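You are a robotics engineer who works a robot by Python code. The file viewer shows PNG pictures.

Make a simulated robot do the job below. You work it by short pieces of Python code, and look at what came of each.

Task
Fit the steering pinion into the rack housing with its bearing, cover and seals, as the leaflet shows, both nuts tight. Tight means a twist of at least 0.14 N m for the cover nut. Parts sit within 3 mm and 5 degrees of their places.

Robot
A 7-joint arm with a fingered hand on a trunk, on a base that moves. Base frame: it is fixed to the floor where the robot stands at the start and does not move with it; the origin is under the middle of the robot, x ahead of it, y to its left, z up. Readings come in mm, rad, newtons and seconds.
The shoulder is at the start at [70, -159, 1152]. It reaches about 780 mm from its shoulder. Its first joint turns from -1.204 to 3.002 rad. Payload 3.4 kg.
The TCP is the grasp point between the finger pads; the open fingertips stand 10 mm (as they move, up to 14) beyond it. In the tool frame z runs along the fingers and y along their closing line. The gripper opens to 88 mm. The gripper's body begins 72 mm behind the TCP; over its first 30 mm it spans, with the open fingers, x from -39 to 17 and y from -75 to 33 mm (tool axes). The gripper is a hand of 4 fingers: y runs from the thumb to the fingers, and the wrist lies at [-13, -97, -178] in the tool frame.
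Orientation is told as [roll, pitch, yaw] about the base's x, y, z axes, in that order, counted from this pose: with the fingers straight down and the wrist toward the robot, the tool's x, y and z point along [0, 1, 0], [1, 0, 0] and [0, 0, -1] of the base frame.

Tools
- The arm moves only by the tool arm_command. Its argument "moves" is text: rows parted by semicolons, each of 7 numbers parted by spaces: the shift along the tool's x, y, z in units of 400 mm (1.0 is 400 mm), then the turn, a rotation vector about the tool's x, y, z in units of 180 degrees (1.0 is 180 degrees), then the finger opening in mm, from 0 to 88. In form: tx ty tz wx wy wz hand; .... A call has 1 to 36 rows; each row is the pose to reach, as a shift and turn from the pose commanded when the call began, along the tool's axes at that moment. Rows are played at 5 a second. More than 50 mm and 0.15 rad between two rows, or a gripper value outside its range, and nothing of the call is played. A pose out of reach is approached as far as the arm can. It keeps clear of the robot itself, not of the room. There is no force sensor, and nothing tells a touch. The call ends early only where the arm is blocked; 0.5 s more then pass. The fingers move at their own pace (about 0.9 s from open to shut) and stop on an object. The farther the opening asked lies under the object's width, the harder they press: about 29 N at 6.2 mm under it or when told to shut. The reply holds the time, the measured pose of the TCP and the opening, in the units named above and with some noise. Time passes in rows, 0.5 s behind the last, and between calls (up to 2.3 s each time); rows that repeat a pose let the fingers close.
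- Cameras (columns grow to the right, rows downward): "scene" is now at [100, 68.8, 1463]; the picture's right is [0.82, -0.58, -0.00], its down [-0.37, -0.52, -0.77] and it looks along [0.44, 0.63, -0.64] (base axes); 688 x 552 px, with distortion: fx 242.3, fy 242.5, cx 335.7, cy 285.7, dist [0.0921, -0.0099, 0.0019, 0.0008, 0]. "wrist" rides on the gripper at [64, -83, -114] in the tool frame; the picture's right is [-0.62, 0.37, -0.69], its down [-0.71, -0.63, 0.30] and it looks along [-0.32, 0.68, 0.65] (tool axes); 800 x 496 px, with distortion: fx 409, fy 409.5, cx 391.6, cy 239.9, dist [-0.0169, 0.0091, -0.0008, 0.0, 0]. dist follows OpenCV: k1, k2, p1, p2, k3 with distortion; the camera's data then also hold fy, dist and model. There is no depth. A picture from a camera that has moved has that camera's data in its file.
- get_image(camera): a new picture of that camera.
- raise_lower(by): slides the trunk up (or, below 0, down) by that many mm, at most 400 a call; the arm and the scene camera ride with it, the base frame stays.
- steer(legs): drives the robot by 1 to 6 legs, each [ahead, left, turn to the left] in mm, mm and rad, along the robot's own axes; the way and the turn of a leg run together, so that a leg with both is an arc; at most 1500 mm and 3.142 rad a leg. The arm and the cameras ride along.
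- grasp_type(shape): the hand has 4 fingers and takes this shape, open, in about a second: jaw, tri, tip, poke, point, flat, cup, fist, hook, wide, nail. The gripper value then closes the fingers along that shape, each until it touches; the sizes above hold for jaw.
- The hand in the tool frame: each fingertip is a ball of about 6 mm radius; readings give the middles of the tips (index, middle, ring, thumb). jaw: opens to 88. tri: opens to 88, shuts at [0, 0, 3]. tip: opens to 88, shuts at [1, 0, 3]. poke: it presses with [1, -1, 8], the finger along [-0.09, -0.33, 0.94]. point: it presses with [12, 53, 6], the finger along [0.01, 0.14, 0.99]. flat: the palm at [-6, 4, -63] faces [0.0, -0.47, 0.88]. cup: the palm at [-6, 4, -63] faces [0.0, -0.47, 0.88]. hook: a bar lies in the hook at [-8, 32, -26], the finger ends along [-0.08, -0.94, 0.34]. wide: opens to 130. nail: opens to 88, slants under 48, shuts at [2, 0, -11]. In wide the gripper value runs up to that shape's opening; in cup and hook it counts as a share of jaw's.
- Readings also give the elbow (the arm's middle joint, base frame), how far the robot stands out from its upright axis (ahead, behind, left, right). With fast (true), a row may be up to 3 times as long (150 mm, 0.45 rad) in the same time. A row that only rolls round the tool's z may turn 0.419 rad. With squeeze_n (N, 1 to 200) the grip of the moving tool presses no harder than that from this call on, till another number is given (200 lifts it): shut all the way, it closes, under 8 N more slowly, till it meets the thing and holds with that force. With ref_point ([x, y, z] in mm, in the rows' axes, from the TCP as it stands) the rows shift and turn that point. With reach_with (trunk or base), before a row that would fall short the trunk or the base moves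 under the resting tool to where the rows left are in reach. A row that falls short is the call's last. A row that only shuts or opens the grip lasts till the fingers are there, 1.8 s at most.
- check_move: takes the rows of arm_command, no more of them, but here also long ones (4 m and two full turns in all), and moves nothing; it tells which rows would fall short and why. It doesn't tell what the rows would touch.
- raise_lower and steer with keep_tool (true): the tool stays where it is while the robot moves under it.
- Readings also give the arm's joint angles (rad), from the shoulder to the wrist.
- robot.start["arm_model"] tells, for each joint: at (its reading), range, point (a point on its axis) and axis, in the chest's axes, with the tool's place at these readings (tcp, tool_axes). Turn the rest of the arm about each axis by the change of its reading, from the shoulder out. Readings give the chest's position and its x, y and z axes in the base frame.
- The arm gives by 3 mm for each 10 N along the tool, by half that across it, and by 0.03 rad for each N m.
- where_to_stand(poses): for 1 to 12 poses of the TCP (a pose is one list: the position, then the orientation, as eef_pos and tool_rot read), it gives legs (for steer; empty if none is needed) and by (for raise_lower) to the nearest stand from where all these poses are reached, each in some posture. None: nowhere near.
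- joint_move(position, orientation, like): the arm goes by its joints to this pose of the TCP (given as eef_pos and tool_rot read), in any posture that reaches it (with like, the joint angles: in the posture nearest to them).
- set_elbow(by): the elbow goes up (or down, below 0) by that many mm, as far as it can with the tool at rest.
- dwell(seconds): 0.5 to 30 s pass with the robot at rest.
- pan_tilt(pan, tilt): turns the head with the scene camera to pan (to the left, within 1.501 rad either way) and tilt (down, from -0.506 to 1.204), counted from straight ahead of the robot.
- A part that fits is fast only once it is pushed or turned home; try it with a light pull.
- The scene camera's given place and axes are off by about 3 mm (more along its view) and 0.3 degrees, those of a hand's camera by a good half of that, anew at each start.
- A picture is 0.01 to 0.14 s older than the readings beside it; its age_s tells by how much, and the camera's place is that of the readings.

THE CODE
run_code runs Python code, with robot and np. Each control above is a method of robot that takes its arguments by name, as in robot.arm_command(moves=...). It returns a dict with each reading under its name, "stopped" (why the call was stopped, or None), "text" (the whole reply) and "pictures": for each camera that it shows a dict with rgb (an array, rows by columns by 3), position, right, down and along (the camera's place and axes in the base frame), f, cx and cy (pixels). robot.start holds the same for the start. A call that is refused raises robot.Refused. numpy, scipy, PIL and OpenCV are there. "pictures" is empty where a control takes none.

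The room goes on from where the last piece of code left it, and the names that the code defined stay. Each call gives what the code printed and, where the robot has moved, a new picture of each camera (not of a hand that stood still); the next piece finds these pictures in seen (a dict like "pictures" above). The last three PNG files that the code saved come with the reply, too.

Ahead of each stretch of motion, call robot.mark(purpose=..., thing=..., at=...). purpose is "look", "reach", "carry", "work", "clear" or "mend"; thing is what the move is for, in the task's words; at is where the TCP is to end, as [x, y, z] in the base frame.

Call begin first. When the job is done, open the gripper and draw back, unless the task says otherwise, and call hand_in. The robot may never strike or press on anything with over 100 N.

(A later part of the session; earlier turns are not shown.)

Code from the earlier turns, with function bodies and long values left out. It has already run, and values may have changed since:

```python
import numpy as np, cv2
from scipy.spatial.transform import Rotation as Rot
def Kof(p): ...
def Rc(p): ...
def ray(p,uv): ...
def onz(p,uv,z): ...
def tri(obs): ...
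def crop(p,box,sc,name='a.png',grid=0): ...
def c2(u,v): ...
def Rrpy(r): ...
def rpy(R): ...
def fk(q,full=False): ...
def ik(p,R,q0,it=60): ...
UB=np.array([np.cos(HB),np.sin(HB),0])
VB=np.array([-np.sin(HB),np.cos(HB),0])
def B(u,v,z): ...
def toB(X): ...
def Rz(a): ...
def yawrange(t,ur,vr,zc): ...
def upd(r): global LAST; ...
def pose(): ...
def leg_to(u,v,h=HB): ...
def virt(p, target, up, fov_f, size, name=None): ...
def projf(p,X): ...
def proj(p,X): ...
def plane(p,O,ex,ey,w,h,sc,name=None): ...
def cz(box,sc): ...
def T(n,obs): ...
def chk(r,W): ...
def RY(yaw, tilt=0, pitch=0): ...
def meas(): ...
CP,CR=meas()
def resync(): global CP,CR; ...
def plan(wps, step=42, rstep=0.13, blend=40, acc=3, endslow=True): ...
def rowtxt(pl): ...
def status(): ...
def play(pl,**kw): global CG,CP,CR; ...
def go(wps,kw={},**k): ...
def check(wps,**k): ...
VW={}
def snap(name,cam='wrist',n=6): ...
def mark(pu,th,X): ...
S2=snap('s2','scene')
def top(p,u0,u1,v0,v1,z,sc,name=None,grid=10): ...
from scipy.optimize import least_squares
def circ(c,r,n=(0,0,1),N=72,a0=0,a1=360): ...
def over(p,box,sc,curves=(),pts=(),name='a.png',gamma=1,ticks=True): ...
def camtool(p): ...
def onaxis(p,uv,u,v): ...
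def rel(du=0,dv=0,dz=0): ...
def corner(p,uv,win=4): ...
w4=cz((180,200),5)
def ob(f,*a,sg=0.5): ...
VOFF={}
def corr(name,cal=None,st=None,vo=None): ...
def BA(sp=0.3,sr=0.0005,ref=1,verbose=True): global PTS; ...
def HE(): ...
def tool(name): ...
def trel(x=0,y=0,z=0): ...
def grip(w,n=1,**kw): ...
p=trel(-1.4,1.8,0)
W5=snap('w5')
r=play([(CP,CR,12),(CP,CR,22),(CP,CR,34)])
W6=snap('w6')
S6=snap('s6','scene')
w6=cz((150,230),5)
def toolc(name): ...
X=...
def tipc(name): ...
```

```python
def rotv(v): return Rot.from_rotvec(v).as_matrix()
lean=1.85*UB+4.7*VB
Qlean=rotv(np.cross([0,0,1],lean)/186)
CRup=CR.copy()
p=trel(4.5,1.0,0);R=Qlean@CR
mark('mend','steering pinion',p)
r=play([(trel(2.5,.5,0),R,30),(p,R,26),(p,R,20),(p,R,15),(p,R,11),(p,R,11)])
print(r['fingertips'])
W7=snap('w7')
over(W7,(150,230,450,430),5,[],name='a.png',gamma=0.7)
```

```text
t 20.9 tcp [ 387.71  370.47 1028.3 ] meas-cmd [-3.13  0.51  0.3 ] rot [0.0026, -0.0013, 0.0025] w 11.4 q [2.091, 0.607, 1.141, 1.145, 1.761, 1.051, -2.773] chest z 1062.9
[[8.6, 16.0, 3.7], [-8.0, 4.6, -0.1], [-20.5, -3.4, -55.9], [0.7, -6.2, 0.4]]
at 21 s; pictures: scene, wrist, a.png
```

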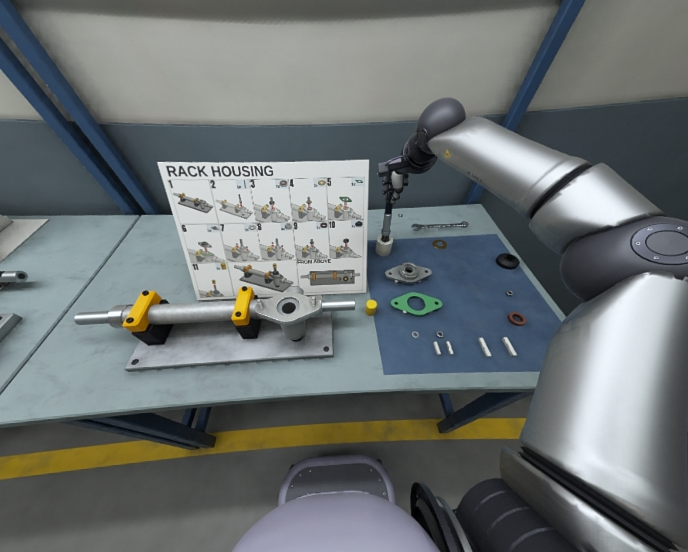

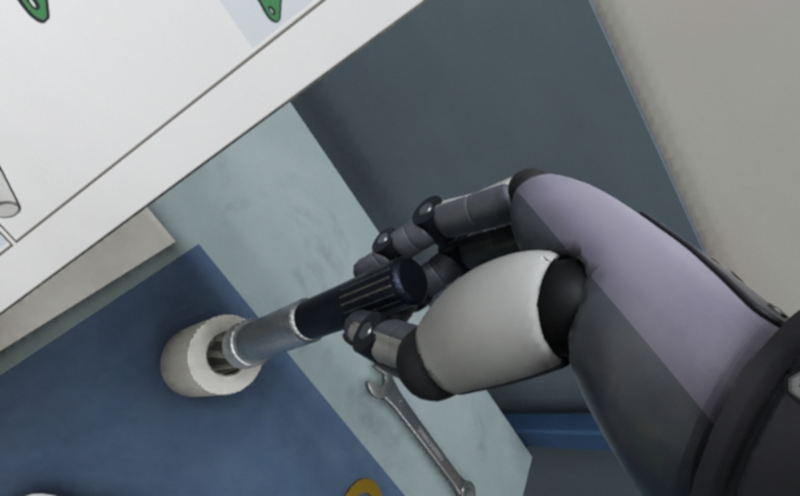

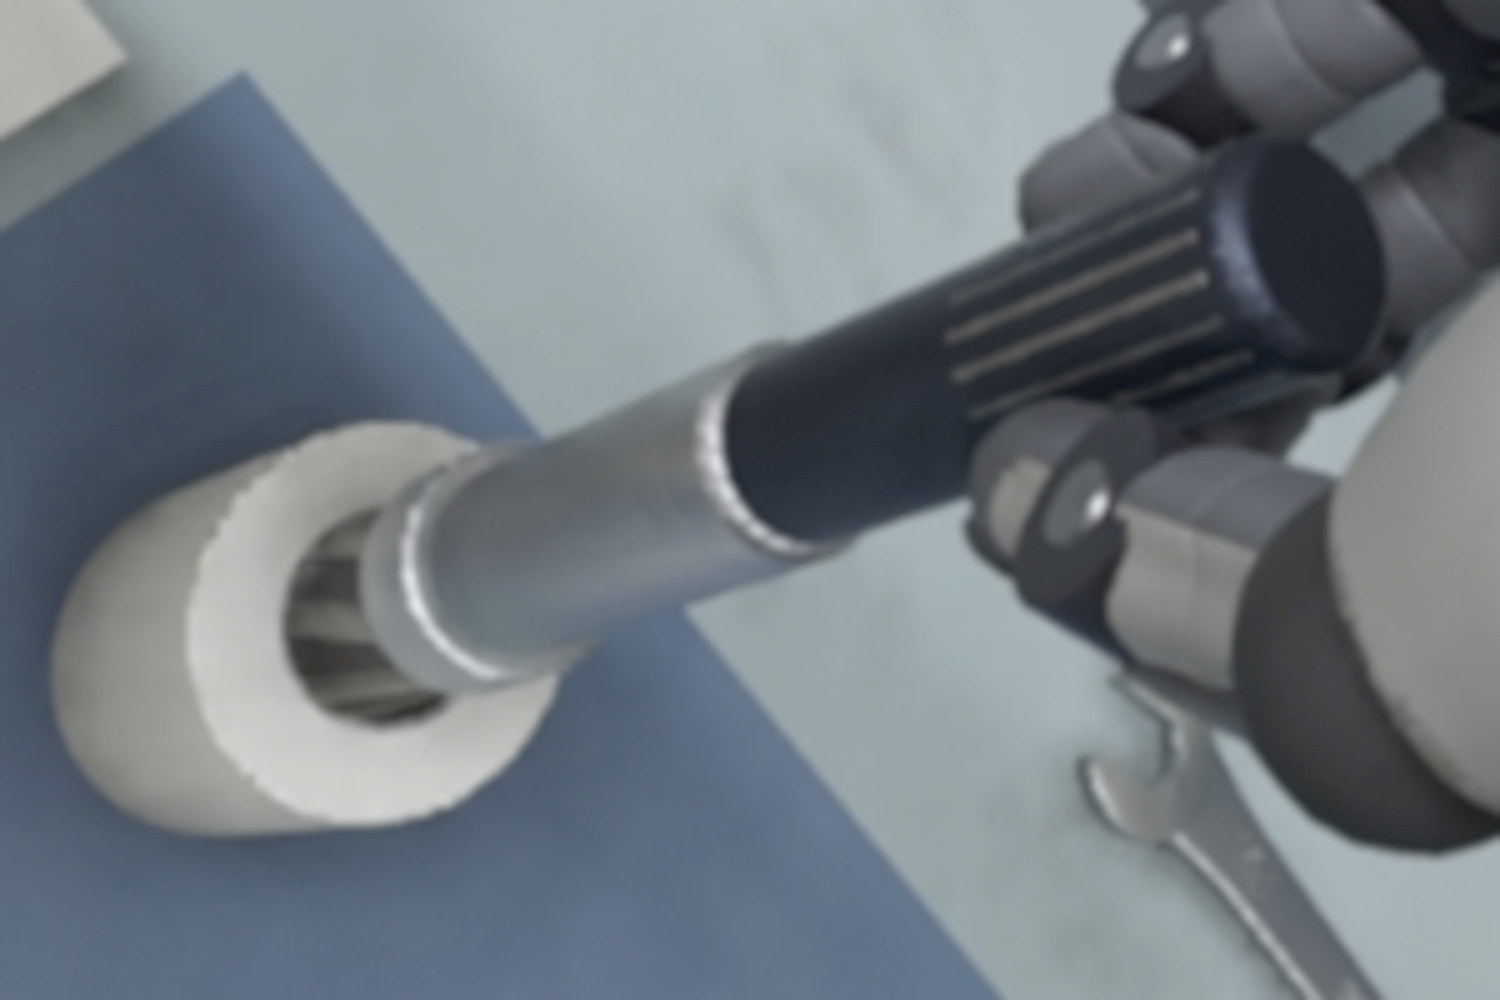

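```python
ob('matbl','w7',corner(W7,w6(243,72)),sg=0.4);ob('standcorner','w7',corner(W7,w6(128,58)),sg=0.4);ob('benchbr','w7',corner(W7,(531,458)),sg=0.5)
BA(sp=0.7,sr=0.001,verbose=False)
X7=onz(corr('w7'),w6(1297,254),PTS['pintop'][2]);P,R=toolc('w7');print(toB(PTS['pintop']),toB(X7),R.T@(X7-P))
bot=PTS['pintop'].copy();bot[2]=862
ax=(X7-bot)/np.linalg.norm(X7-bot)
cs=[circ(bot+ax*h,r_,ax) for h,r_ in((184.5,8.5),(125,10.2),(63,12.5))]
over(corr('w7'),(150,230,450,430),5,cs,name='a.png',gamma=0.7)
```

```text
[ 387.62  367.23 1048.  ] [ 393.94  375.41 1048.  ] [  4.3    6.36 -21.17]
at 21 s; pictures: a.png
```

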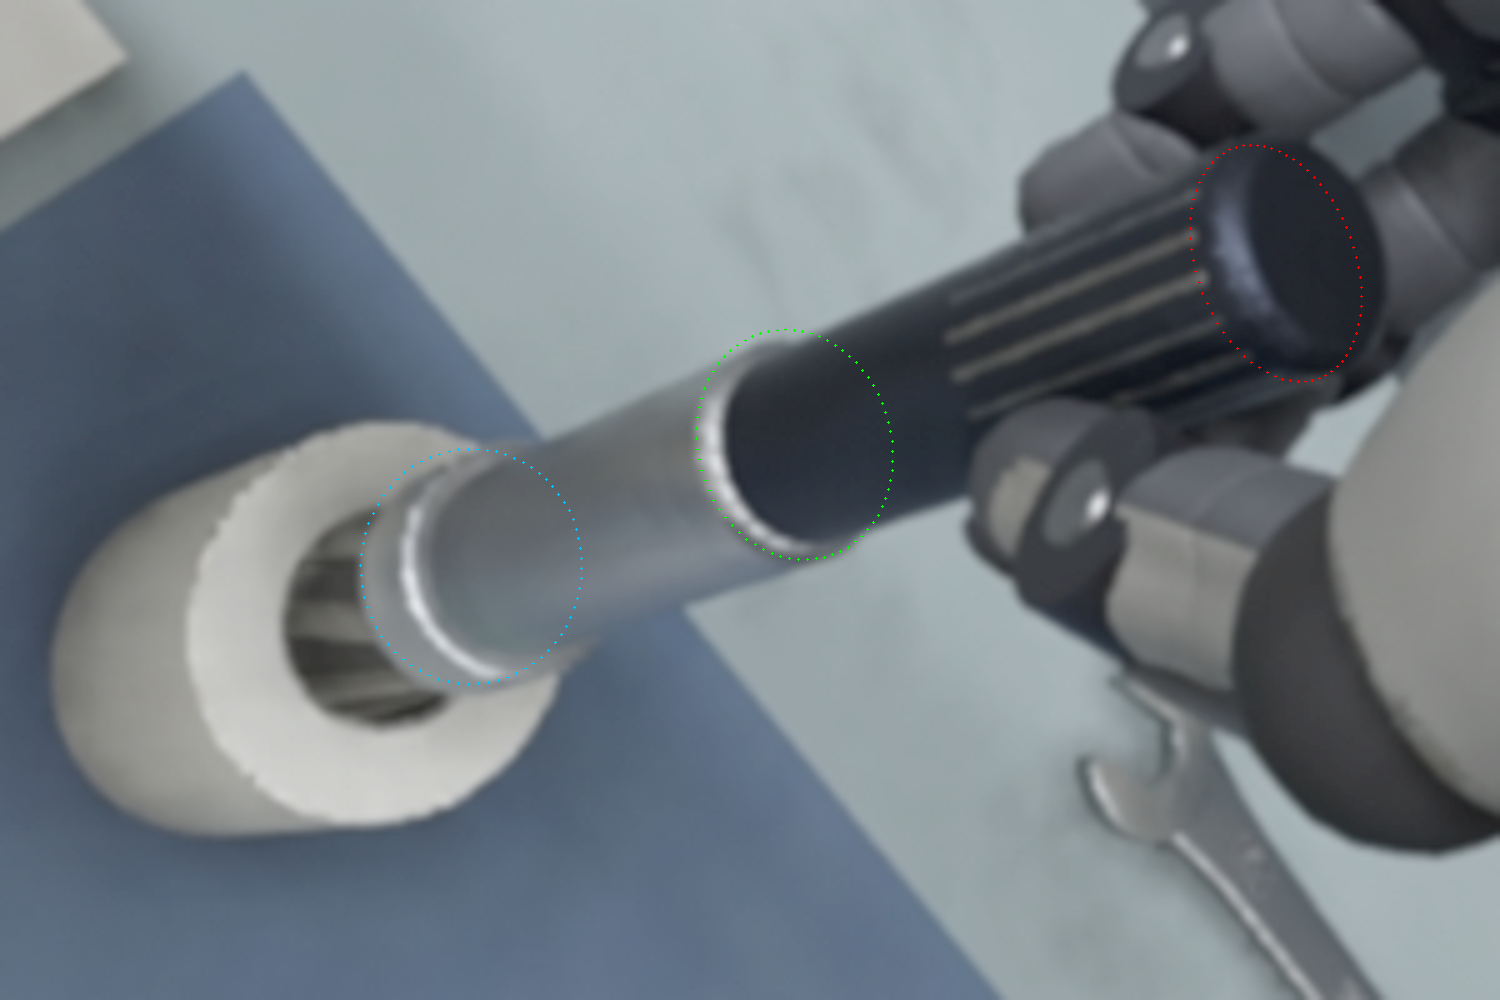

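```python
Q=rotv(np.cross(ax,[0,0,1]))
p=bot+Q@(CP-bot);R=Q@CR;print(toB(p))
mark('carry','steering pinion',p+[0,0,20])
r=go([(p+[0,0,3],R,11),(p+[0,0,20],R,11)],step=10,blend=2)
print(r['fingertips'])
W8=snap('w8');S8=snap('s8','scene')
over(W8,(150,230,450,430),5,[],name='a.png',gamma=0.7)
over(S8,(360,130,440,270),8,[],name='b.png',gamma=0.7)
```

```text
[ 385.21  362.67 1027.97]
t 22.6 tcp [ 383.35  363.34 1046.  ] meas-cmd [-1.86  0.68 -1.97] rot [0.0015, 0.0012, 0.0028] w 10.5 q [2.122, 0.66, 1.161, 1.185, 1.772, 1.044, -2.773] chest z 1063.7
[[8.6, 16.0, 3.7], [-7.2, 7.4, 1.7], [-20.5, -3.4, -55.9], [1.0, -8.0, 1.8]]
at 23 s; pictures: scene, wrist, a.png, b.png
```

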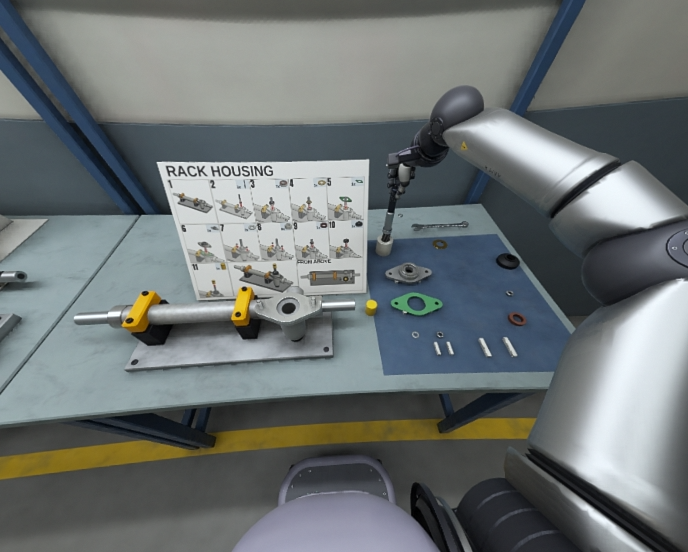

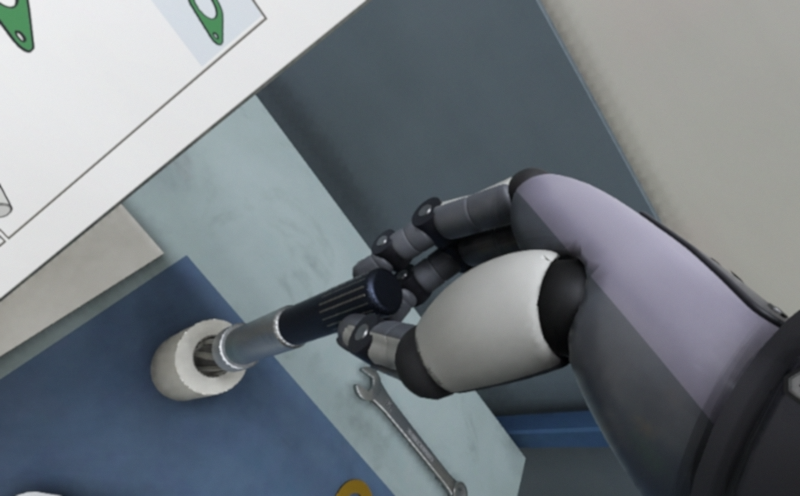

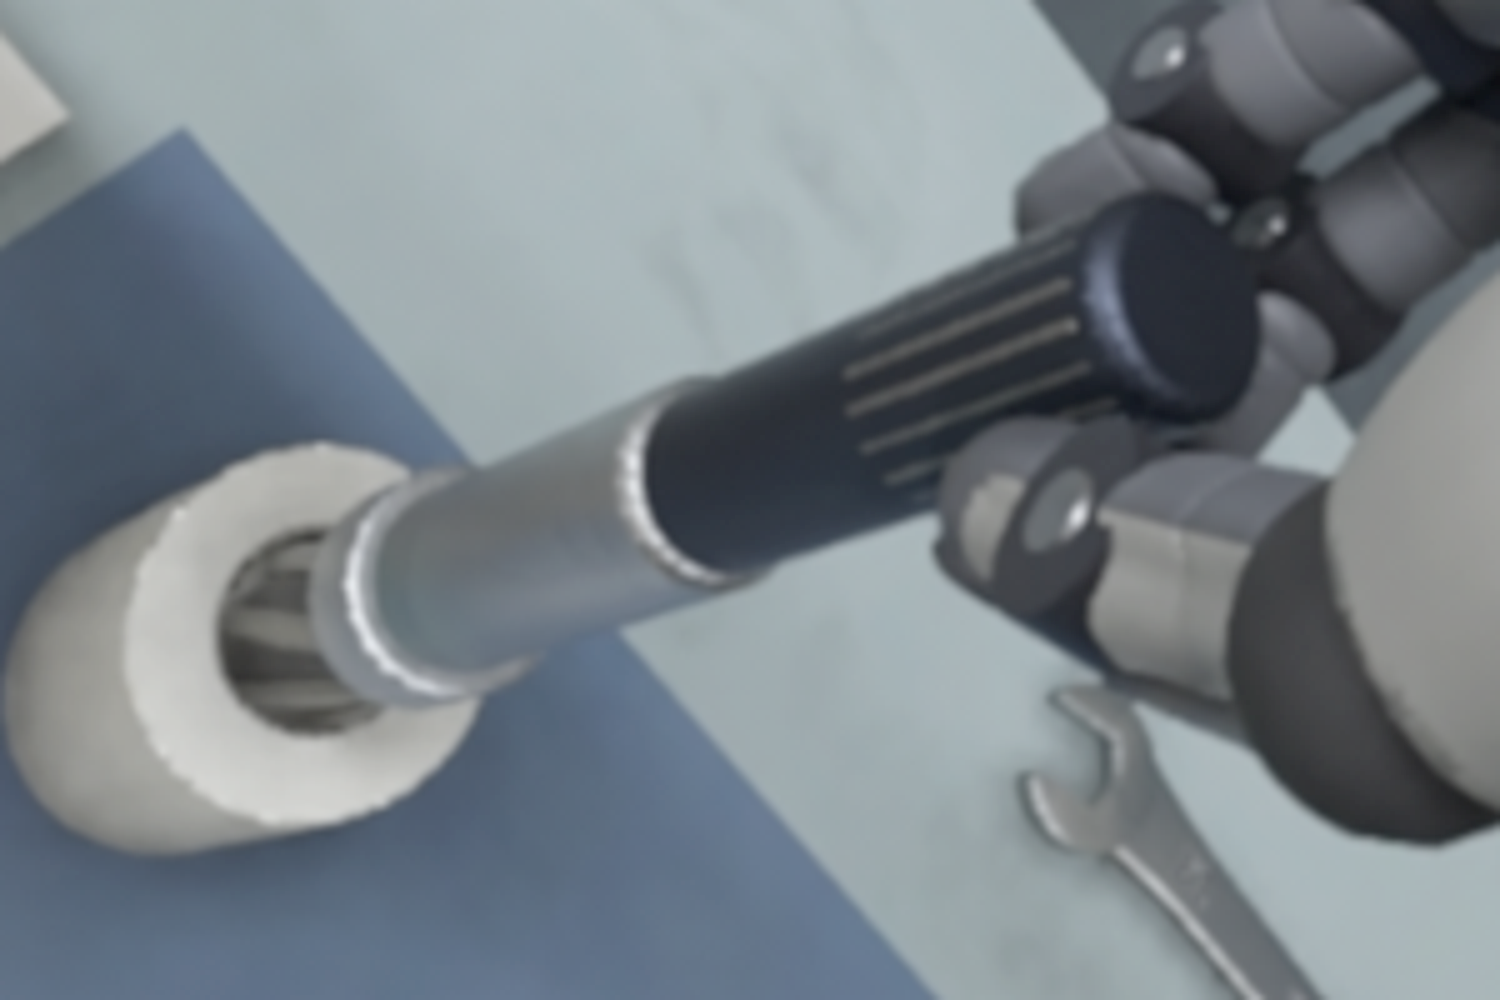

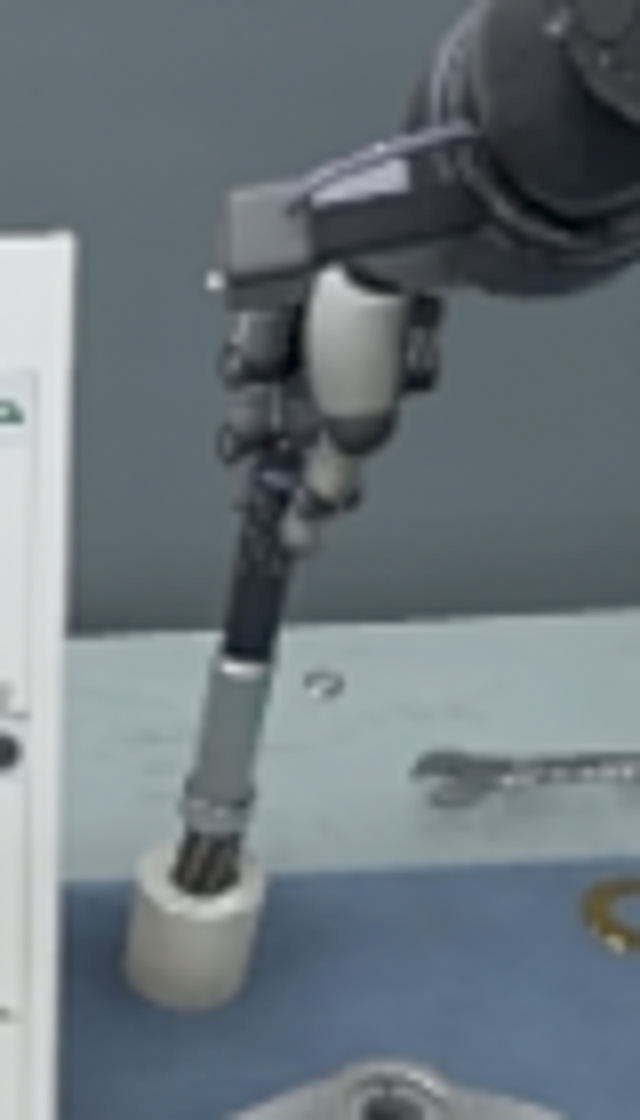

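```python
mark('mend','steering pinion',rel(dz=-28))
r=go([(rel(dz=-28),None,13)],step=10)
print(r['fingertips'])
r=grip(0,2);print(r['fingertips'])
W9=snap('w9')
mark('carry','steering pinion',rel(dz=25))
r=go([(rel(dz=25),None,0)],step=8);print(r['fingertips'])
W10=snap('w10')
over(W9,(150,230,450,430),4,[],name='a.png',gamma=0.7)
over(W10,(150,230,450,430),4,[],name='b.png',gamma=0.7)
```

```text
t 24.0 tcp [ 384.1   362.21 1019.1 ] meas-cmd [-1.11 -0.46 -0.87] rot [0.0047, -0.0005, -0.0011] w 11.9 q [2.093, 0.684, 1.138, 1.236, 1.738, 0.988, -2.738] chest z 1062.2
[[7.6, 16.4, 4.7], [-7.5, 11.6, 3.3], [-20.5, -3.4, -55.9], [0.0, -11.8, 2.7]]
t 25.6 tcp [ 384.35  362.33 1018.6 ] meas-cmd [-0.85 -0.34 -1.37] rot [0.0056, -0.0023, -0.0011] w 1.9 q [2.091, 0.686, 1.138, 1.237, 1.738, 0.984, -2.737] chest z 1062.2
[[11.0, 14.8, 4.2], [-8.1, 0.3, -0.3], [-20.9, -5.8, -53.3], [-1.7, -5.5, 2.4]]
t 27.4 tcp [ 383.1   362.69 1045.2 ] meas-cmd [-2.11  0.02  0.23] rot [0.0047, -0.0005, 0.0009] w 1.0 q [2.121, 0.665, 1.161, 1.189, 1.77, 1.038, -2.772] chest z 1062.7
[[8.7, 16.1, 5.2], [-7.7, -0.6, -1.6], [-20.6, -3.3, -55.2], [0.2, -5.2, 1.4]]
at 27 s; pictures: scene, wrist, a.png, b.png
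```

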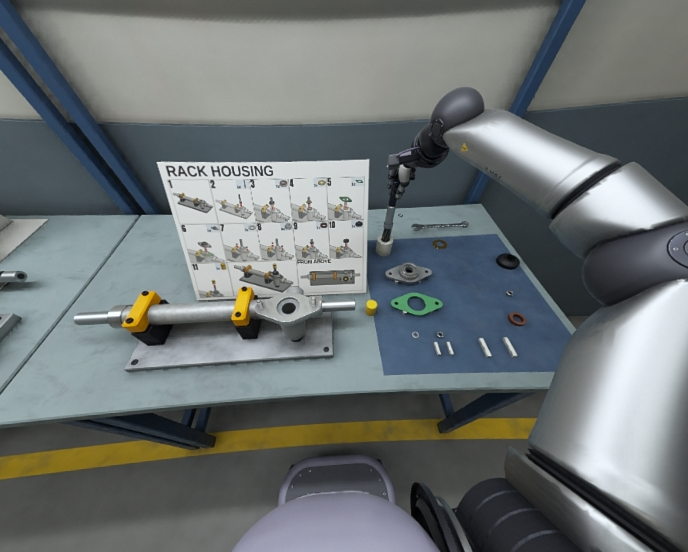

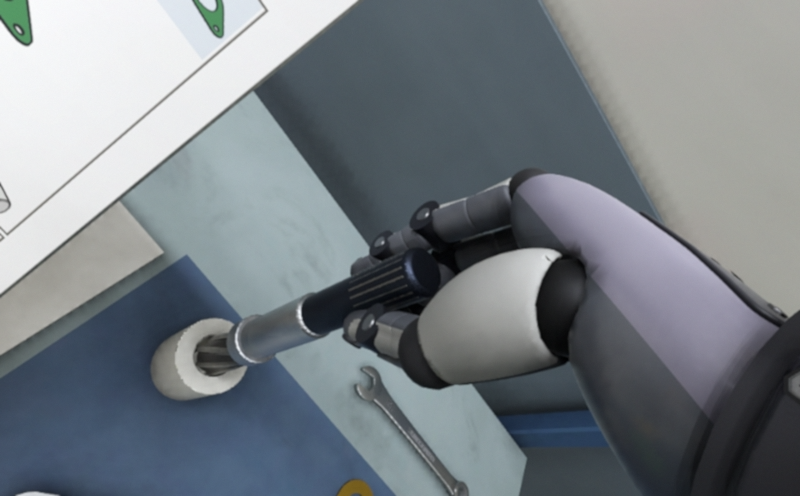

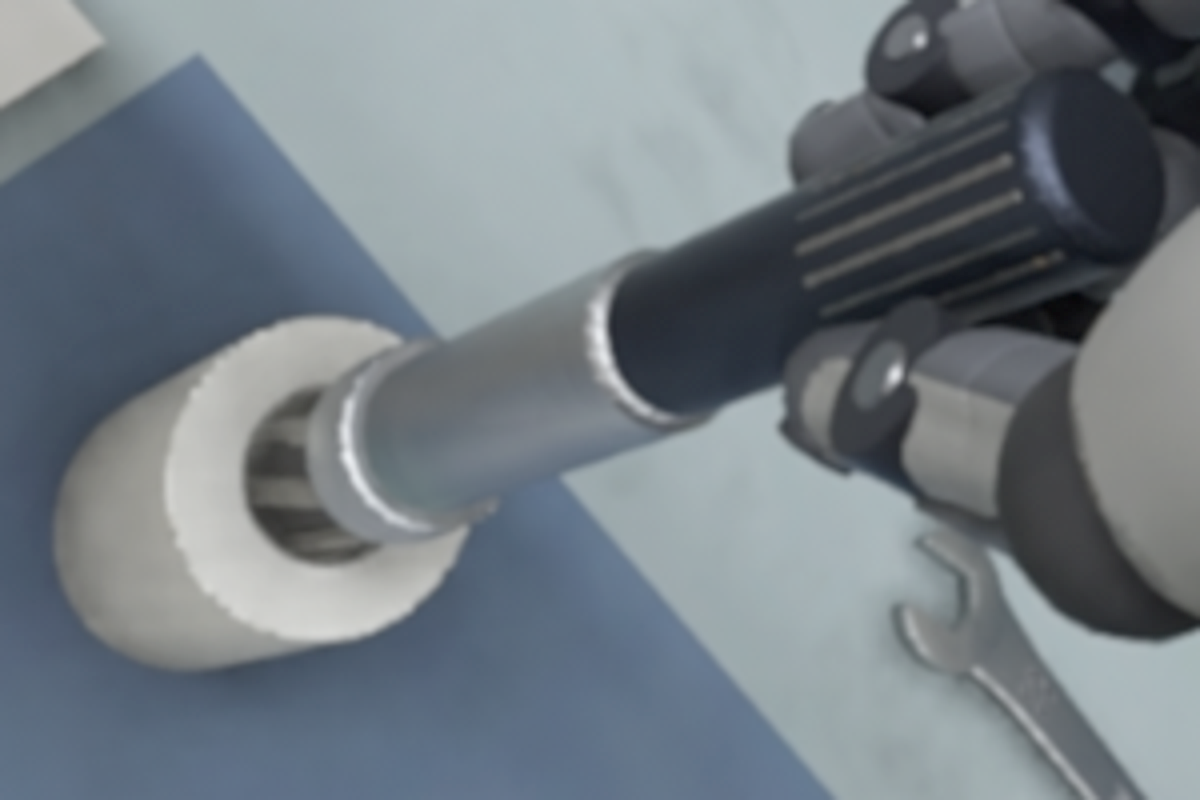

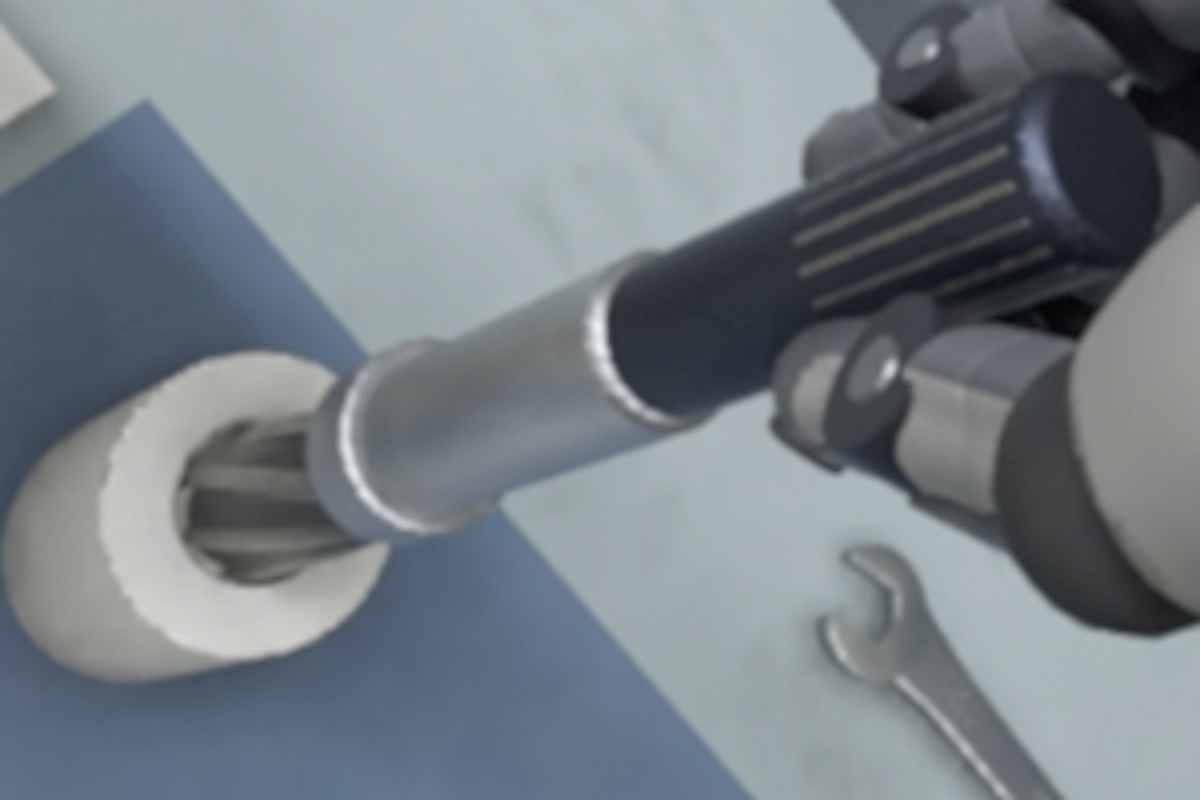

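```python
off=toB(CP)[:2]-toB(PTS['pintop'])[:2];print(off)
tgt=B(119+off[0],609.5+off[1],1183)
wp=[(rel(dz=45),None,0),(B(230,400,1170),None,0),(tgt,None,0)]
check(wp,blend=[20,80])
```

```text
[-2.41 -4.56]
13 rows: every row is in reach
fingertips at the last pose, as now bent (base frame): [[417.0, 685.0, 1178.0], [411.0, 661.0, 1183.0], [413.0, 647.0, 1237.0], [403.0, 667.0, 1180.0]]
at 27 s; pictures: scene, wrist
```

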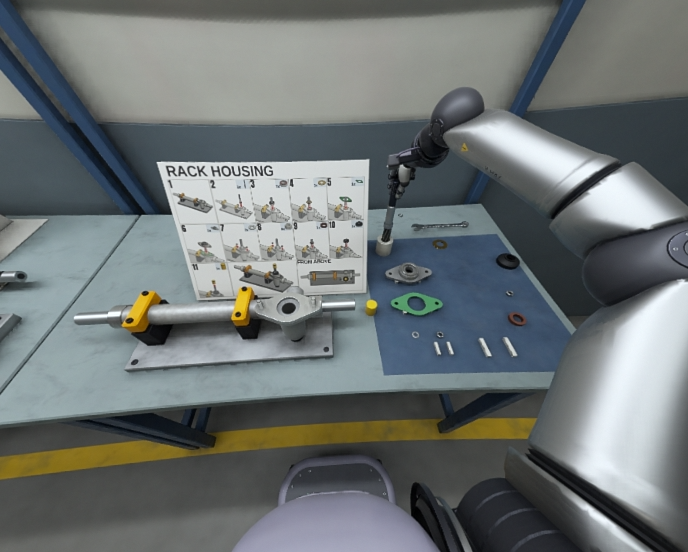

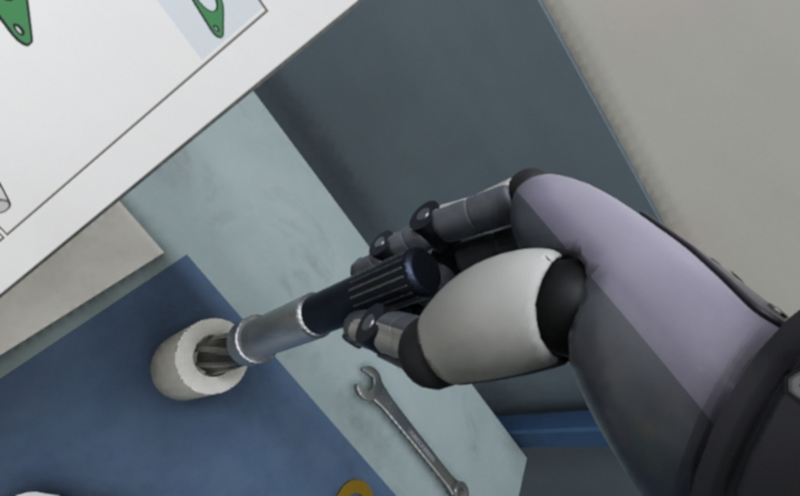

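```python
mark('carry','steering pinion',tgt)
r=go(wp,blend=[18,80],step=[15,28,28],acc=4);print(r['fingertips'])
W11=snap('w11');S11=snap('s11','scene')
over(W11,(60,230,450,496),4,[],name='a.png',gamma=0.8)
over(S11,(230,150,350,360),6,[],name='b.png',gamma=0.8)
```

```text
t 32.7 tcp [ 114.74  606.65 1183.1 ] meas-cmd [-1.85  1.71  0.1 ] rot [0.0029, -0.0015, 0.0008] w 0.0 q [2.672, 0.389, 1.403, 1.745, 1.991, 1.412, -1.936] chest z 1064.1
[[8.7, 16.1, 5.2], [-8.2, -3.6, -2.0], [-20.6, -3.3, -55.2], [1.0, -5.8, 2.2]]
at 33 s; pictures: scene, wrist, a.png, b.png
```

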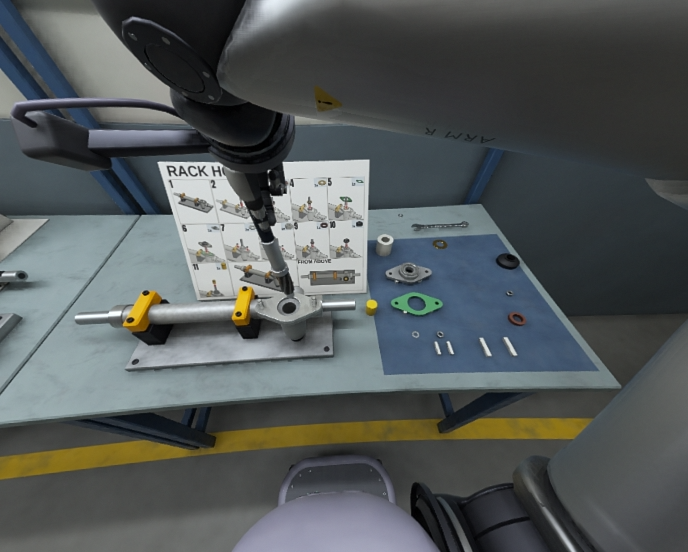

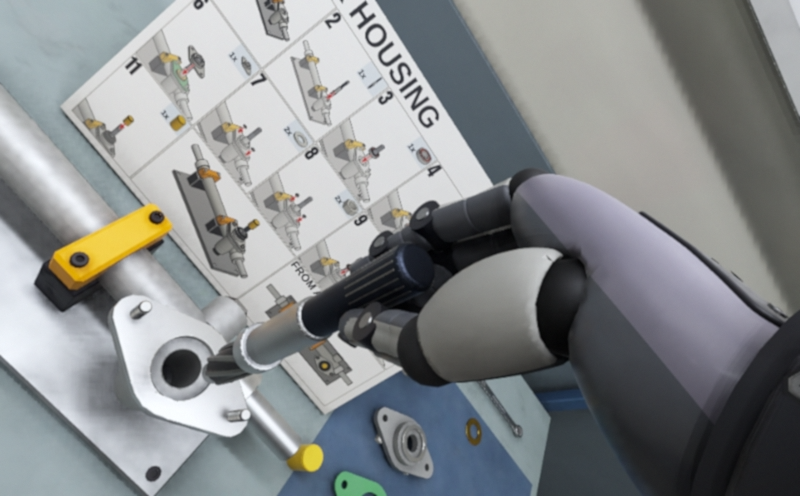

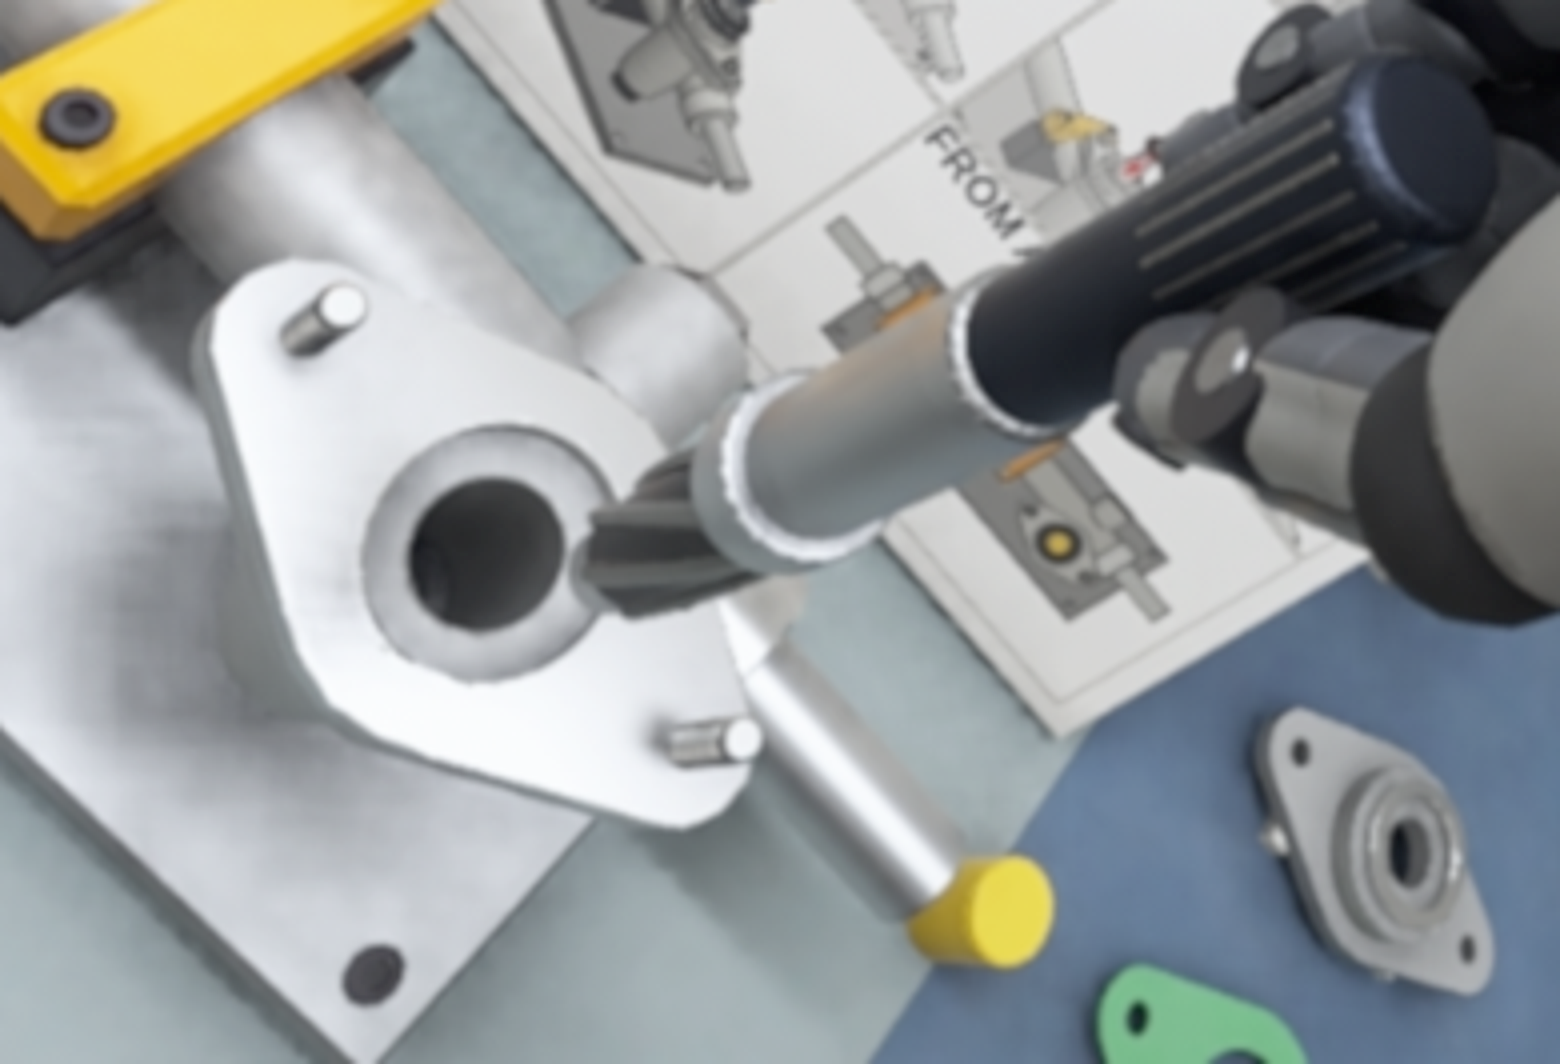

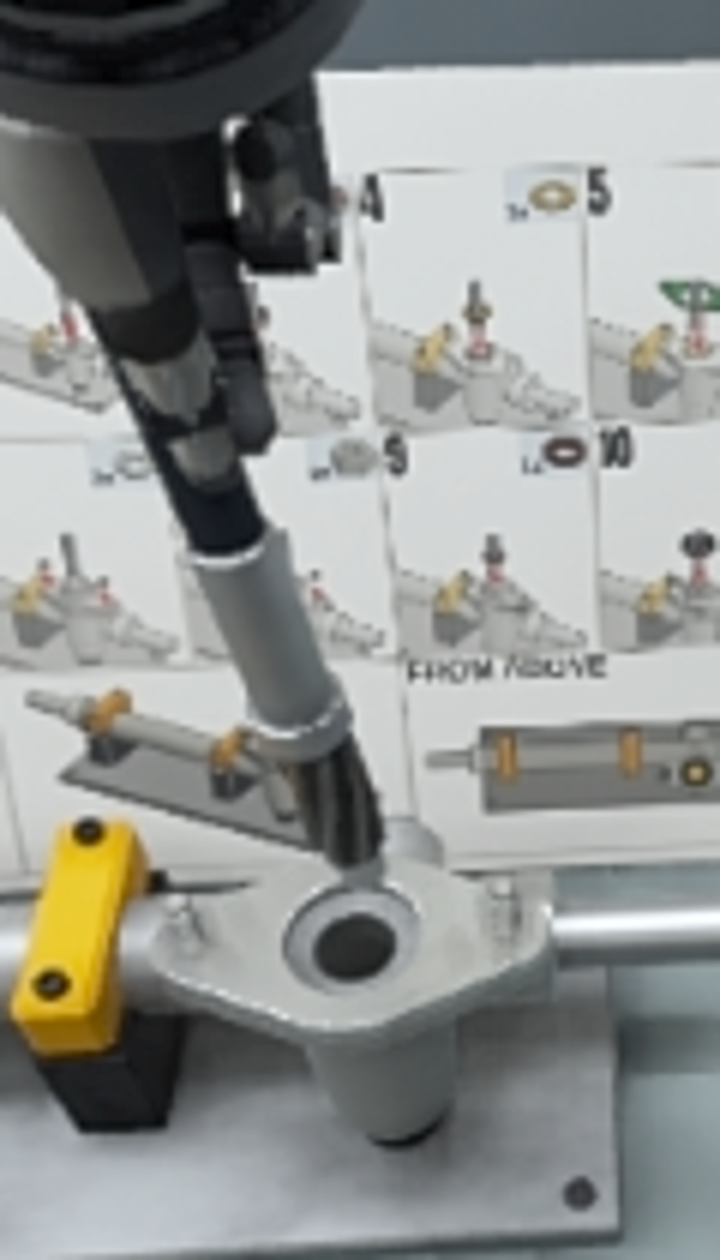

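```python
w11=cz((60,230),4);s11=cz((230,150),6)
ob('studL','w11',w11(341,305),sg=0.4);ob('studR','w11',w11(743,737),'s2',s11(503,889),sg=0.6)
ob('clampF','w11',w11(78,116),sg=0.7);ob('clampB','w11',(156,216),sg=0.8)
ob('coverL','w11',w11(1300,751));ob('coverR','w11',w11(1467,949));ob('gasketL','w11',w11(1137,1018));ob('captop','w11',w11(1012,910),sg=0.8)
ob('leafbr','w11',corner(W11,w11(1054,737)),sg=0.7);ob('shim','w11',(474,431.5),sg=0.7)
ob('bore','w11',w11(487,553),sg=0.6);ob('platescrew','w11',w11(373,974),'s2',s11(580,1194),'s0',c2(488,681),sg=0.6)
ob('benchbr','w11',corner(W11,(550,418)),sg=0.8)
BA(sp=0.7,sr=0.001)
cw=corr('w11');cs_=corr('s11',vo=VOFF['s2'])
print(S11['position'],S2['position'])
```

```text
cost 21.168855674957527 254
{'w': [-0.9032, 0.1192, 0.7365, -0.0004, -0.0007, 0.0001], 's': [1.2734, -5.2404, -4.3918, 0.002, -0.0012, 0.0056]} [1.1882, 1.0043, 1.4647, 0.0016, 0.0016, 0.0015] {0: [-0.5415, -0.5824, -0.0014]}
benchbr [592.06  -1.33 861.14] | bore [115.42 610.32 992.4 ] | captop [177.75 434.85 893.65] | clampB [187.02 709.21 962.56] | clampF [124.38 709.18 964.27] | coverL [284.53 368.1  876.31] | coverR [283.88 272.47 877.27] | gasketL [192.46 370.08 870.57] | leafbr [229.76 438.15 871.76] | leaftr [ 384.74  437.47 1124.35] | matbl [436.84 427.04 861.49] | matbr [434.37  17.31 861.59] | matfl [ 27.4  430.22 861.44] | matfr [ 25.13  20.34 861.37] | nut2 [211.76  90.32 866.  ] | pintop [ 387.61  367.17 1047.92] | platescrew [ 81.46 544.46 875.78] | seal [140.05 111.87 867.98] | shim [401.88 195.22 862.24] | standcorner [424.51 436.56 862.84] | studL [ 118.67  657.37 1011.  ] | studR [ 118.04  561.15 1011.91] | washer2 [552.06 280.86 861.79] | 
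[('bore', 's2', [-0.5, 1.1])]
[ 194.   515.4 1357.4] [ 194.1  514.5 1357.4]
at 33 s; pictures: none, as the robot has not moved
```

```python
from scipy.ndimage import map_coordinates,gaussian_filter
def edges(p,C,k,pol=0,minG=2.5,ch=None):
    if '_g' not in p: p['_g']=gaussian_filter(p['rgb'].astype(float),(0.5,0.5,0))
    q=projf(p,C);t=np.gradient(q,axis=0);t/=np.linalg.norm(t,axis=1)[:,None]+1e-9;n=np.c_[t[:,1],-t[:,0]]
    d=np.arange(-k-.5,k+.51,0.125);xy=q[:,None,:]+d[None,:,None]*n[:,None,:]
    v=np.stack([map_coordinates(p['_g'][...,c],[xy[...,1],xy[...,0]],order=3 if 0 else 1,mode='nearest') for c in range(3)],-1)
    g=(v[:,8:]-v[:,:-8]);d=d[4:-4]
    if ch is not None: m=g@np.array(ch,float); m=np.abs(m) if pol==0 else m*pol
    else: m=np.linalg.norm(g,axis=2)/1.732 if pol==0 else g.mean(2)*pol
    from scipy.ndimage import gaussian_filter1d
    m=gaussian_filter1d(m,3,axis=1,mode='nearest')
    i=m.argmax(1);ok=(i>0)&(i<len(d)-1)&(m.max(1)>minG)&(q[:,0]>2)&(q[:,0]<p['rgb'].shape[1]-3)&(q[:,1]>2)&(q[:,1]<p['rgb'].shape[0]-3)
    return q+d[i][:,None]*n,n,ok
def fit(fun,x0,ks=(4,2.5,1.5,1.2),prior=None,verbose=True,minG=2.5):
    # fun(x)-> list of (view,curve,pol[,weight])
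    x=np.array(x0,float)
    for k in ks:
        cs=fun(x);E=[edges(c[0],c[1],k,c[2],minG) for c in cs]
        def res(y):
            r=[(((projf(c[0],c[1])-e)*n).sum(1)*(c[3] if len(c)>3 else 1))[ok] for c,(e,n,ok) in zip(fun(y),E)]
            if prior is not None: r.append(np.atleast_1d(prior(y)))
            return np.concatenate(r)
        o=least_squares(res,x,loss='cauchy',f_scale=0.4,x_scale=1.0);x=o.x
    if verbose:
        print('fit',np.round(x,3).tolist(),'n',[(int(e[2].sum()),len(e[2])) for e in E],'med',np.median(np.abs(o.fun)).round(2),'sd',(0.4*np.sqrt(np.diag(np.linalg.pinv(o.jac.T@o.jac)))).round(2).tolist())
    return x
def sil(p,A,Bp,r,side,N=20):
    ax=(Bp-A)/np.linalg.norm(Bp-A);w=p['position']-A;w=w-ax*(w@ax);D=np.linalg.norm(w);w/=D;e=np.cross(ax,w);c=r/D
    return A+np.linspace(0,1,N)[:,None]*(Bp-A)+r*(c*w+side*np.sqrt(1-c*c)*e)
def azim(p,c):
    d=toB(p['position'])-toB(c);return np.degrees(np.arctan2(d[1],d[0]))
def arc(p,c,r,rel0,rel1,n=(0,0,1),N=30):
    a=azim(p,c);return circ(c,r,n,N,a+rel0,a+rel1)
AXH=np.array([118.35,609.26])
def fb(x): return [(cw,circ(B(x[0],x[1],x[2]),x[3]),0),(cw,arc(cw,B(x[0],x[1],x[4]),x[5],-150,150),0)]
xb=fit(fb,[*AXH,986,13,991,21.3],prior=lambda y:(y[:2]-AXH)*10)
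over(cw,(120,310,260,420),8,[c[1] for c in fb(xb)],name='a.png')
```

```text
fit [118.348, 608.953, 983.177, 12.926, 988.346, 21.442] n [(72, 72), (28, 30)] med 0.08 sd [0.04, 0.05, 0.19, 0.04, 0.31, 0.06]
at 33 s; pictures: a.png
```

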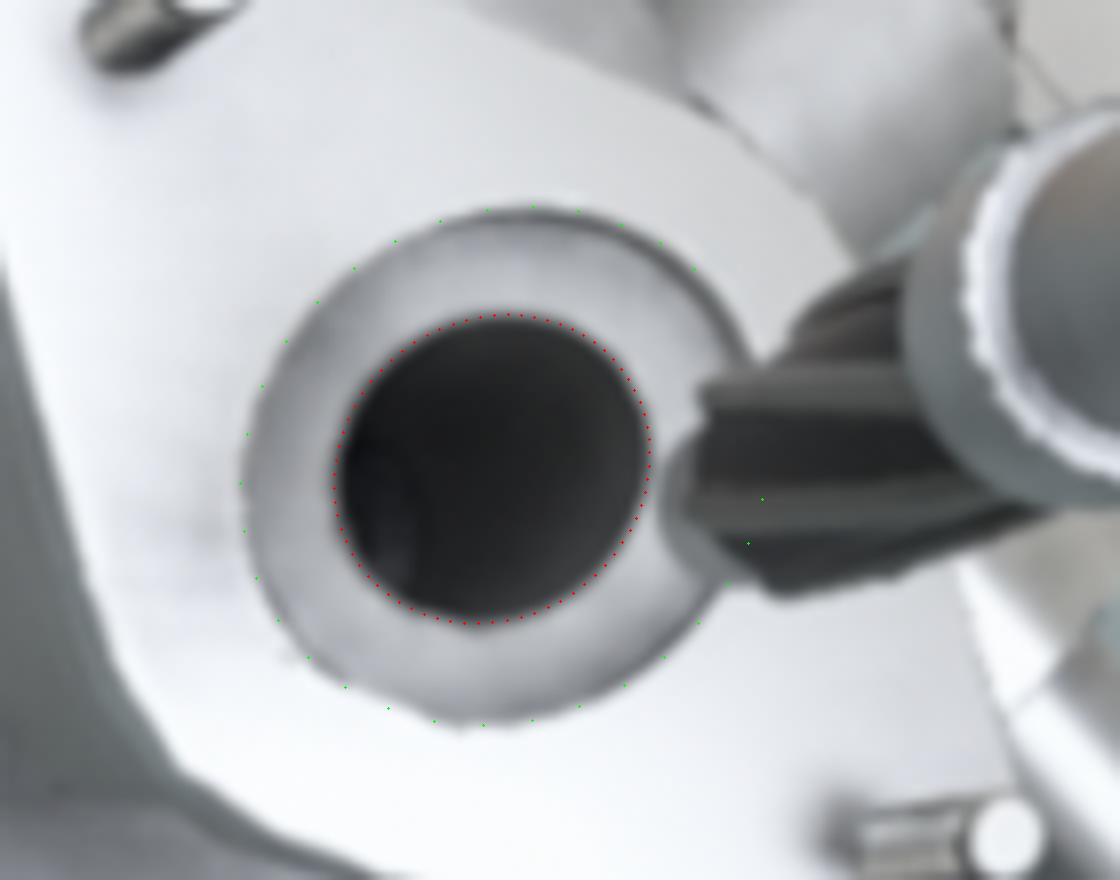

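```python
def pincurves(p,Tp,a,D,parts='bgtc'):
    rb,rg,rc,sg,sc_=D;o=[]
    P=lambda s_:Tp-a*s_
    if 'b' in parts: o+=[(p,sil(p,P(6),P(22),rb,sd),0) for sd in (1,-1)]
    if 'B' in parts: o+=[(p,sil(p,P(6),P(52),rb,sd),0) for sd in (1,-1)]
    if 'g' in parts: o+=[(p,sil(p,P(sg+6),P(sc_-14),rg,sd),0) for sd in (1,-1)]
    if 't' in parts: o+=[(p,arc(p,P(0.6),rb-0.9,125,235,a),0)]
    if 'c' in parts: o+=[(p,arc(p,P(sc_+6),rc,-70,70,a),0)]
    if 's' in parts: o+=[(p,arc(p,P(sg),rb,-60,60,a),0)]
    return o
c3=corr('w3');c4=corr('w4');c2_=corr('w2')
def axis_(x): a=np.array([0,0,1.])+x[0]/100*UB+x[1]/100*VB;return a/np.linalg.norm(a)
def fp(x): return sum([pincurves(p,B(*x[:3]),axis_(x[3:5]),x[5:10],'Bgtcs') for p in(c3,c4)],[])
xp=fit(fp,[387.6,367.2,1048,0,0,8.5,10.2,12.7,61,120],prior=lambda y:y[3:5]*2)
PD=xp[5:10]
over(c4,(200,260,450,400),6,[c[1] for c in fp(xp) if c[0] is c4],name='a.png',gamma=0.7)
X,e=tri([(cw,w11(965+62,350)),(cs_,s11(232,541))]);print(toB(X),e)
X2,e=tri([(cw,w11(803,470)),(cs_,s11(300,710))]);print(toB(X2),e)
```

```text
fit [387.692, 367.168, 1049.284, -0.544, 0.405, 8.74, 10.065, 12.772, 62.578, 121.33] n [(20, 20), (20, 20), (19, 20), (15, 20), (30, 30), (27, 30), (30, 30), (19, 20), (20, 20), (18, 20), (11, 20), (30, 30), (28, 30), (30, 30)] med 0.17 sd [0.15, 0.09, 0.16, 0.35, 0.2, 0.03, 0.04, 0.21, 0.32, 0.92]
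[ 116.55  610.98 1149.68] [array([-1.8,  0.3]), array([ 0.2, -0.5])]
[ 115.81  606.32 1095.2 ] [array([-1.3,  0.1]), array([ 0.2, -0.3])]
at 33 s; pictures: a.png
```

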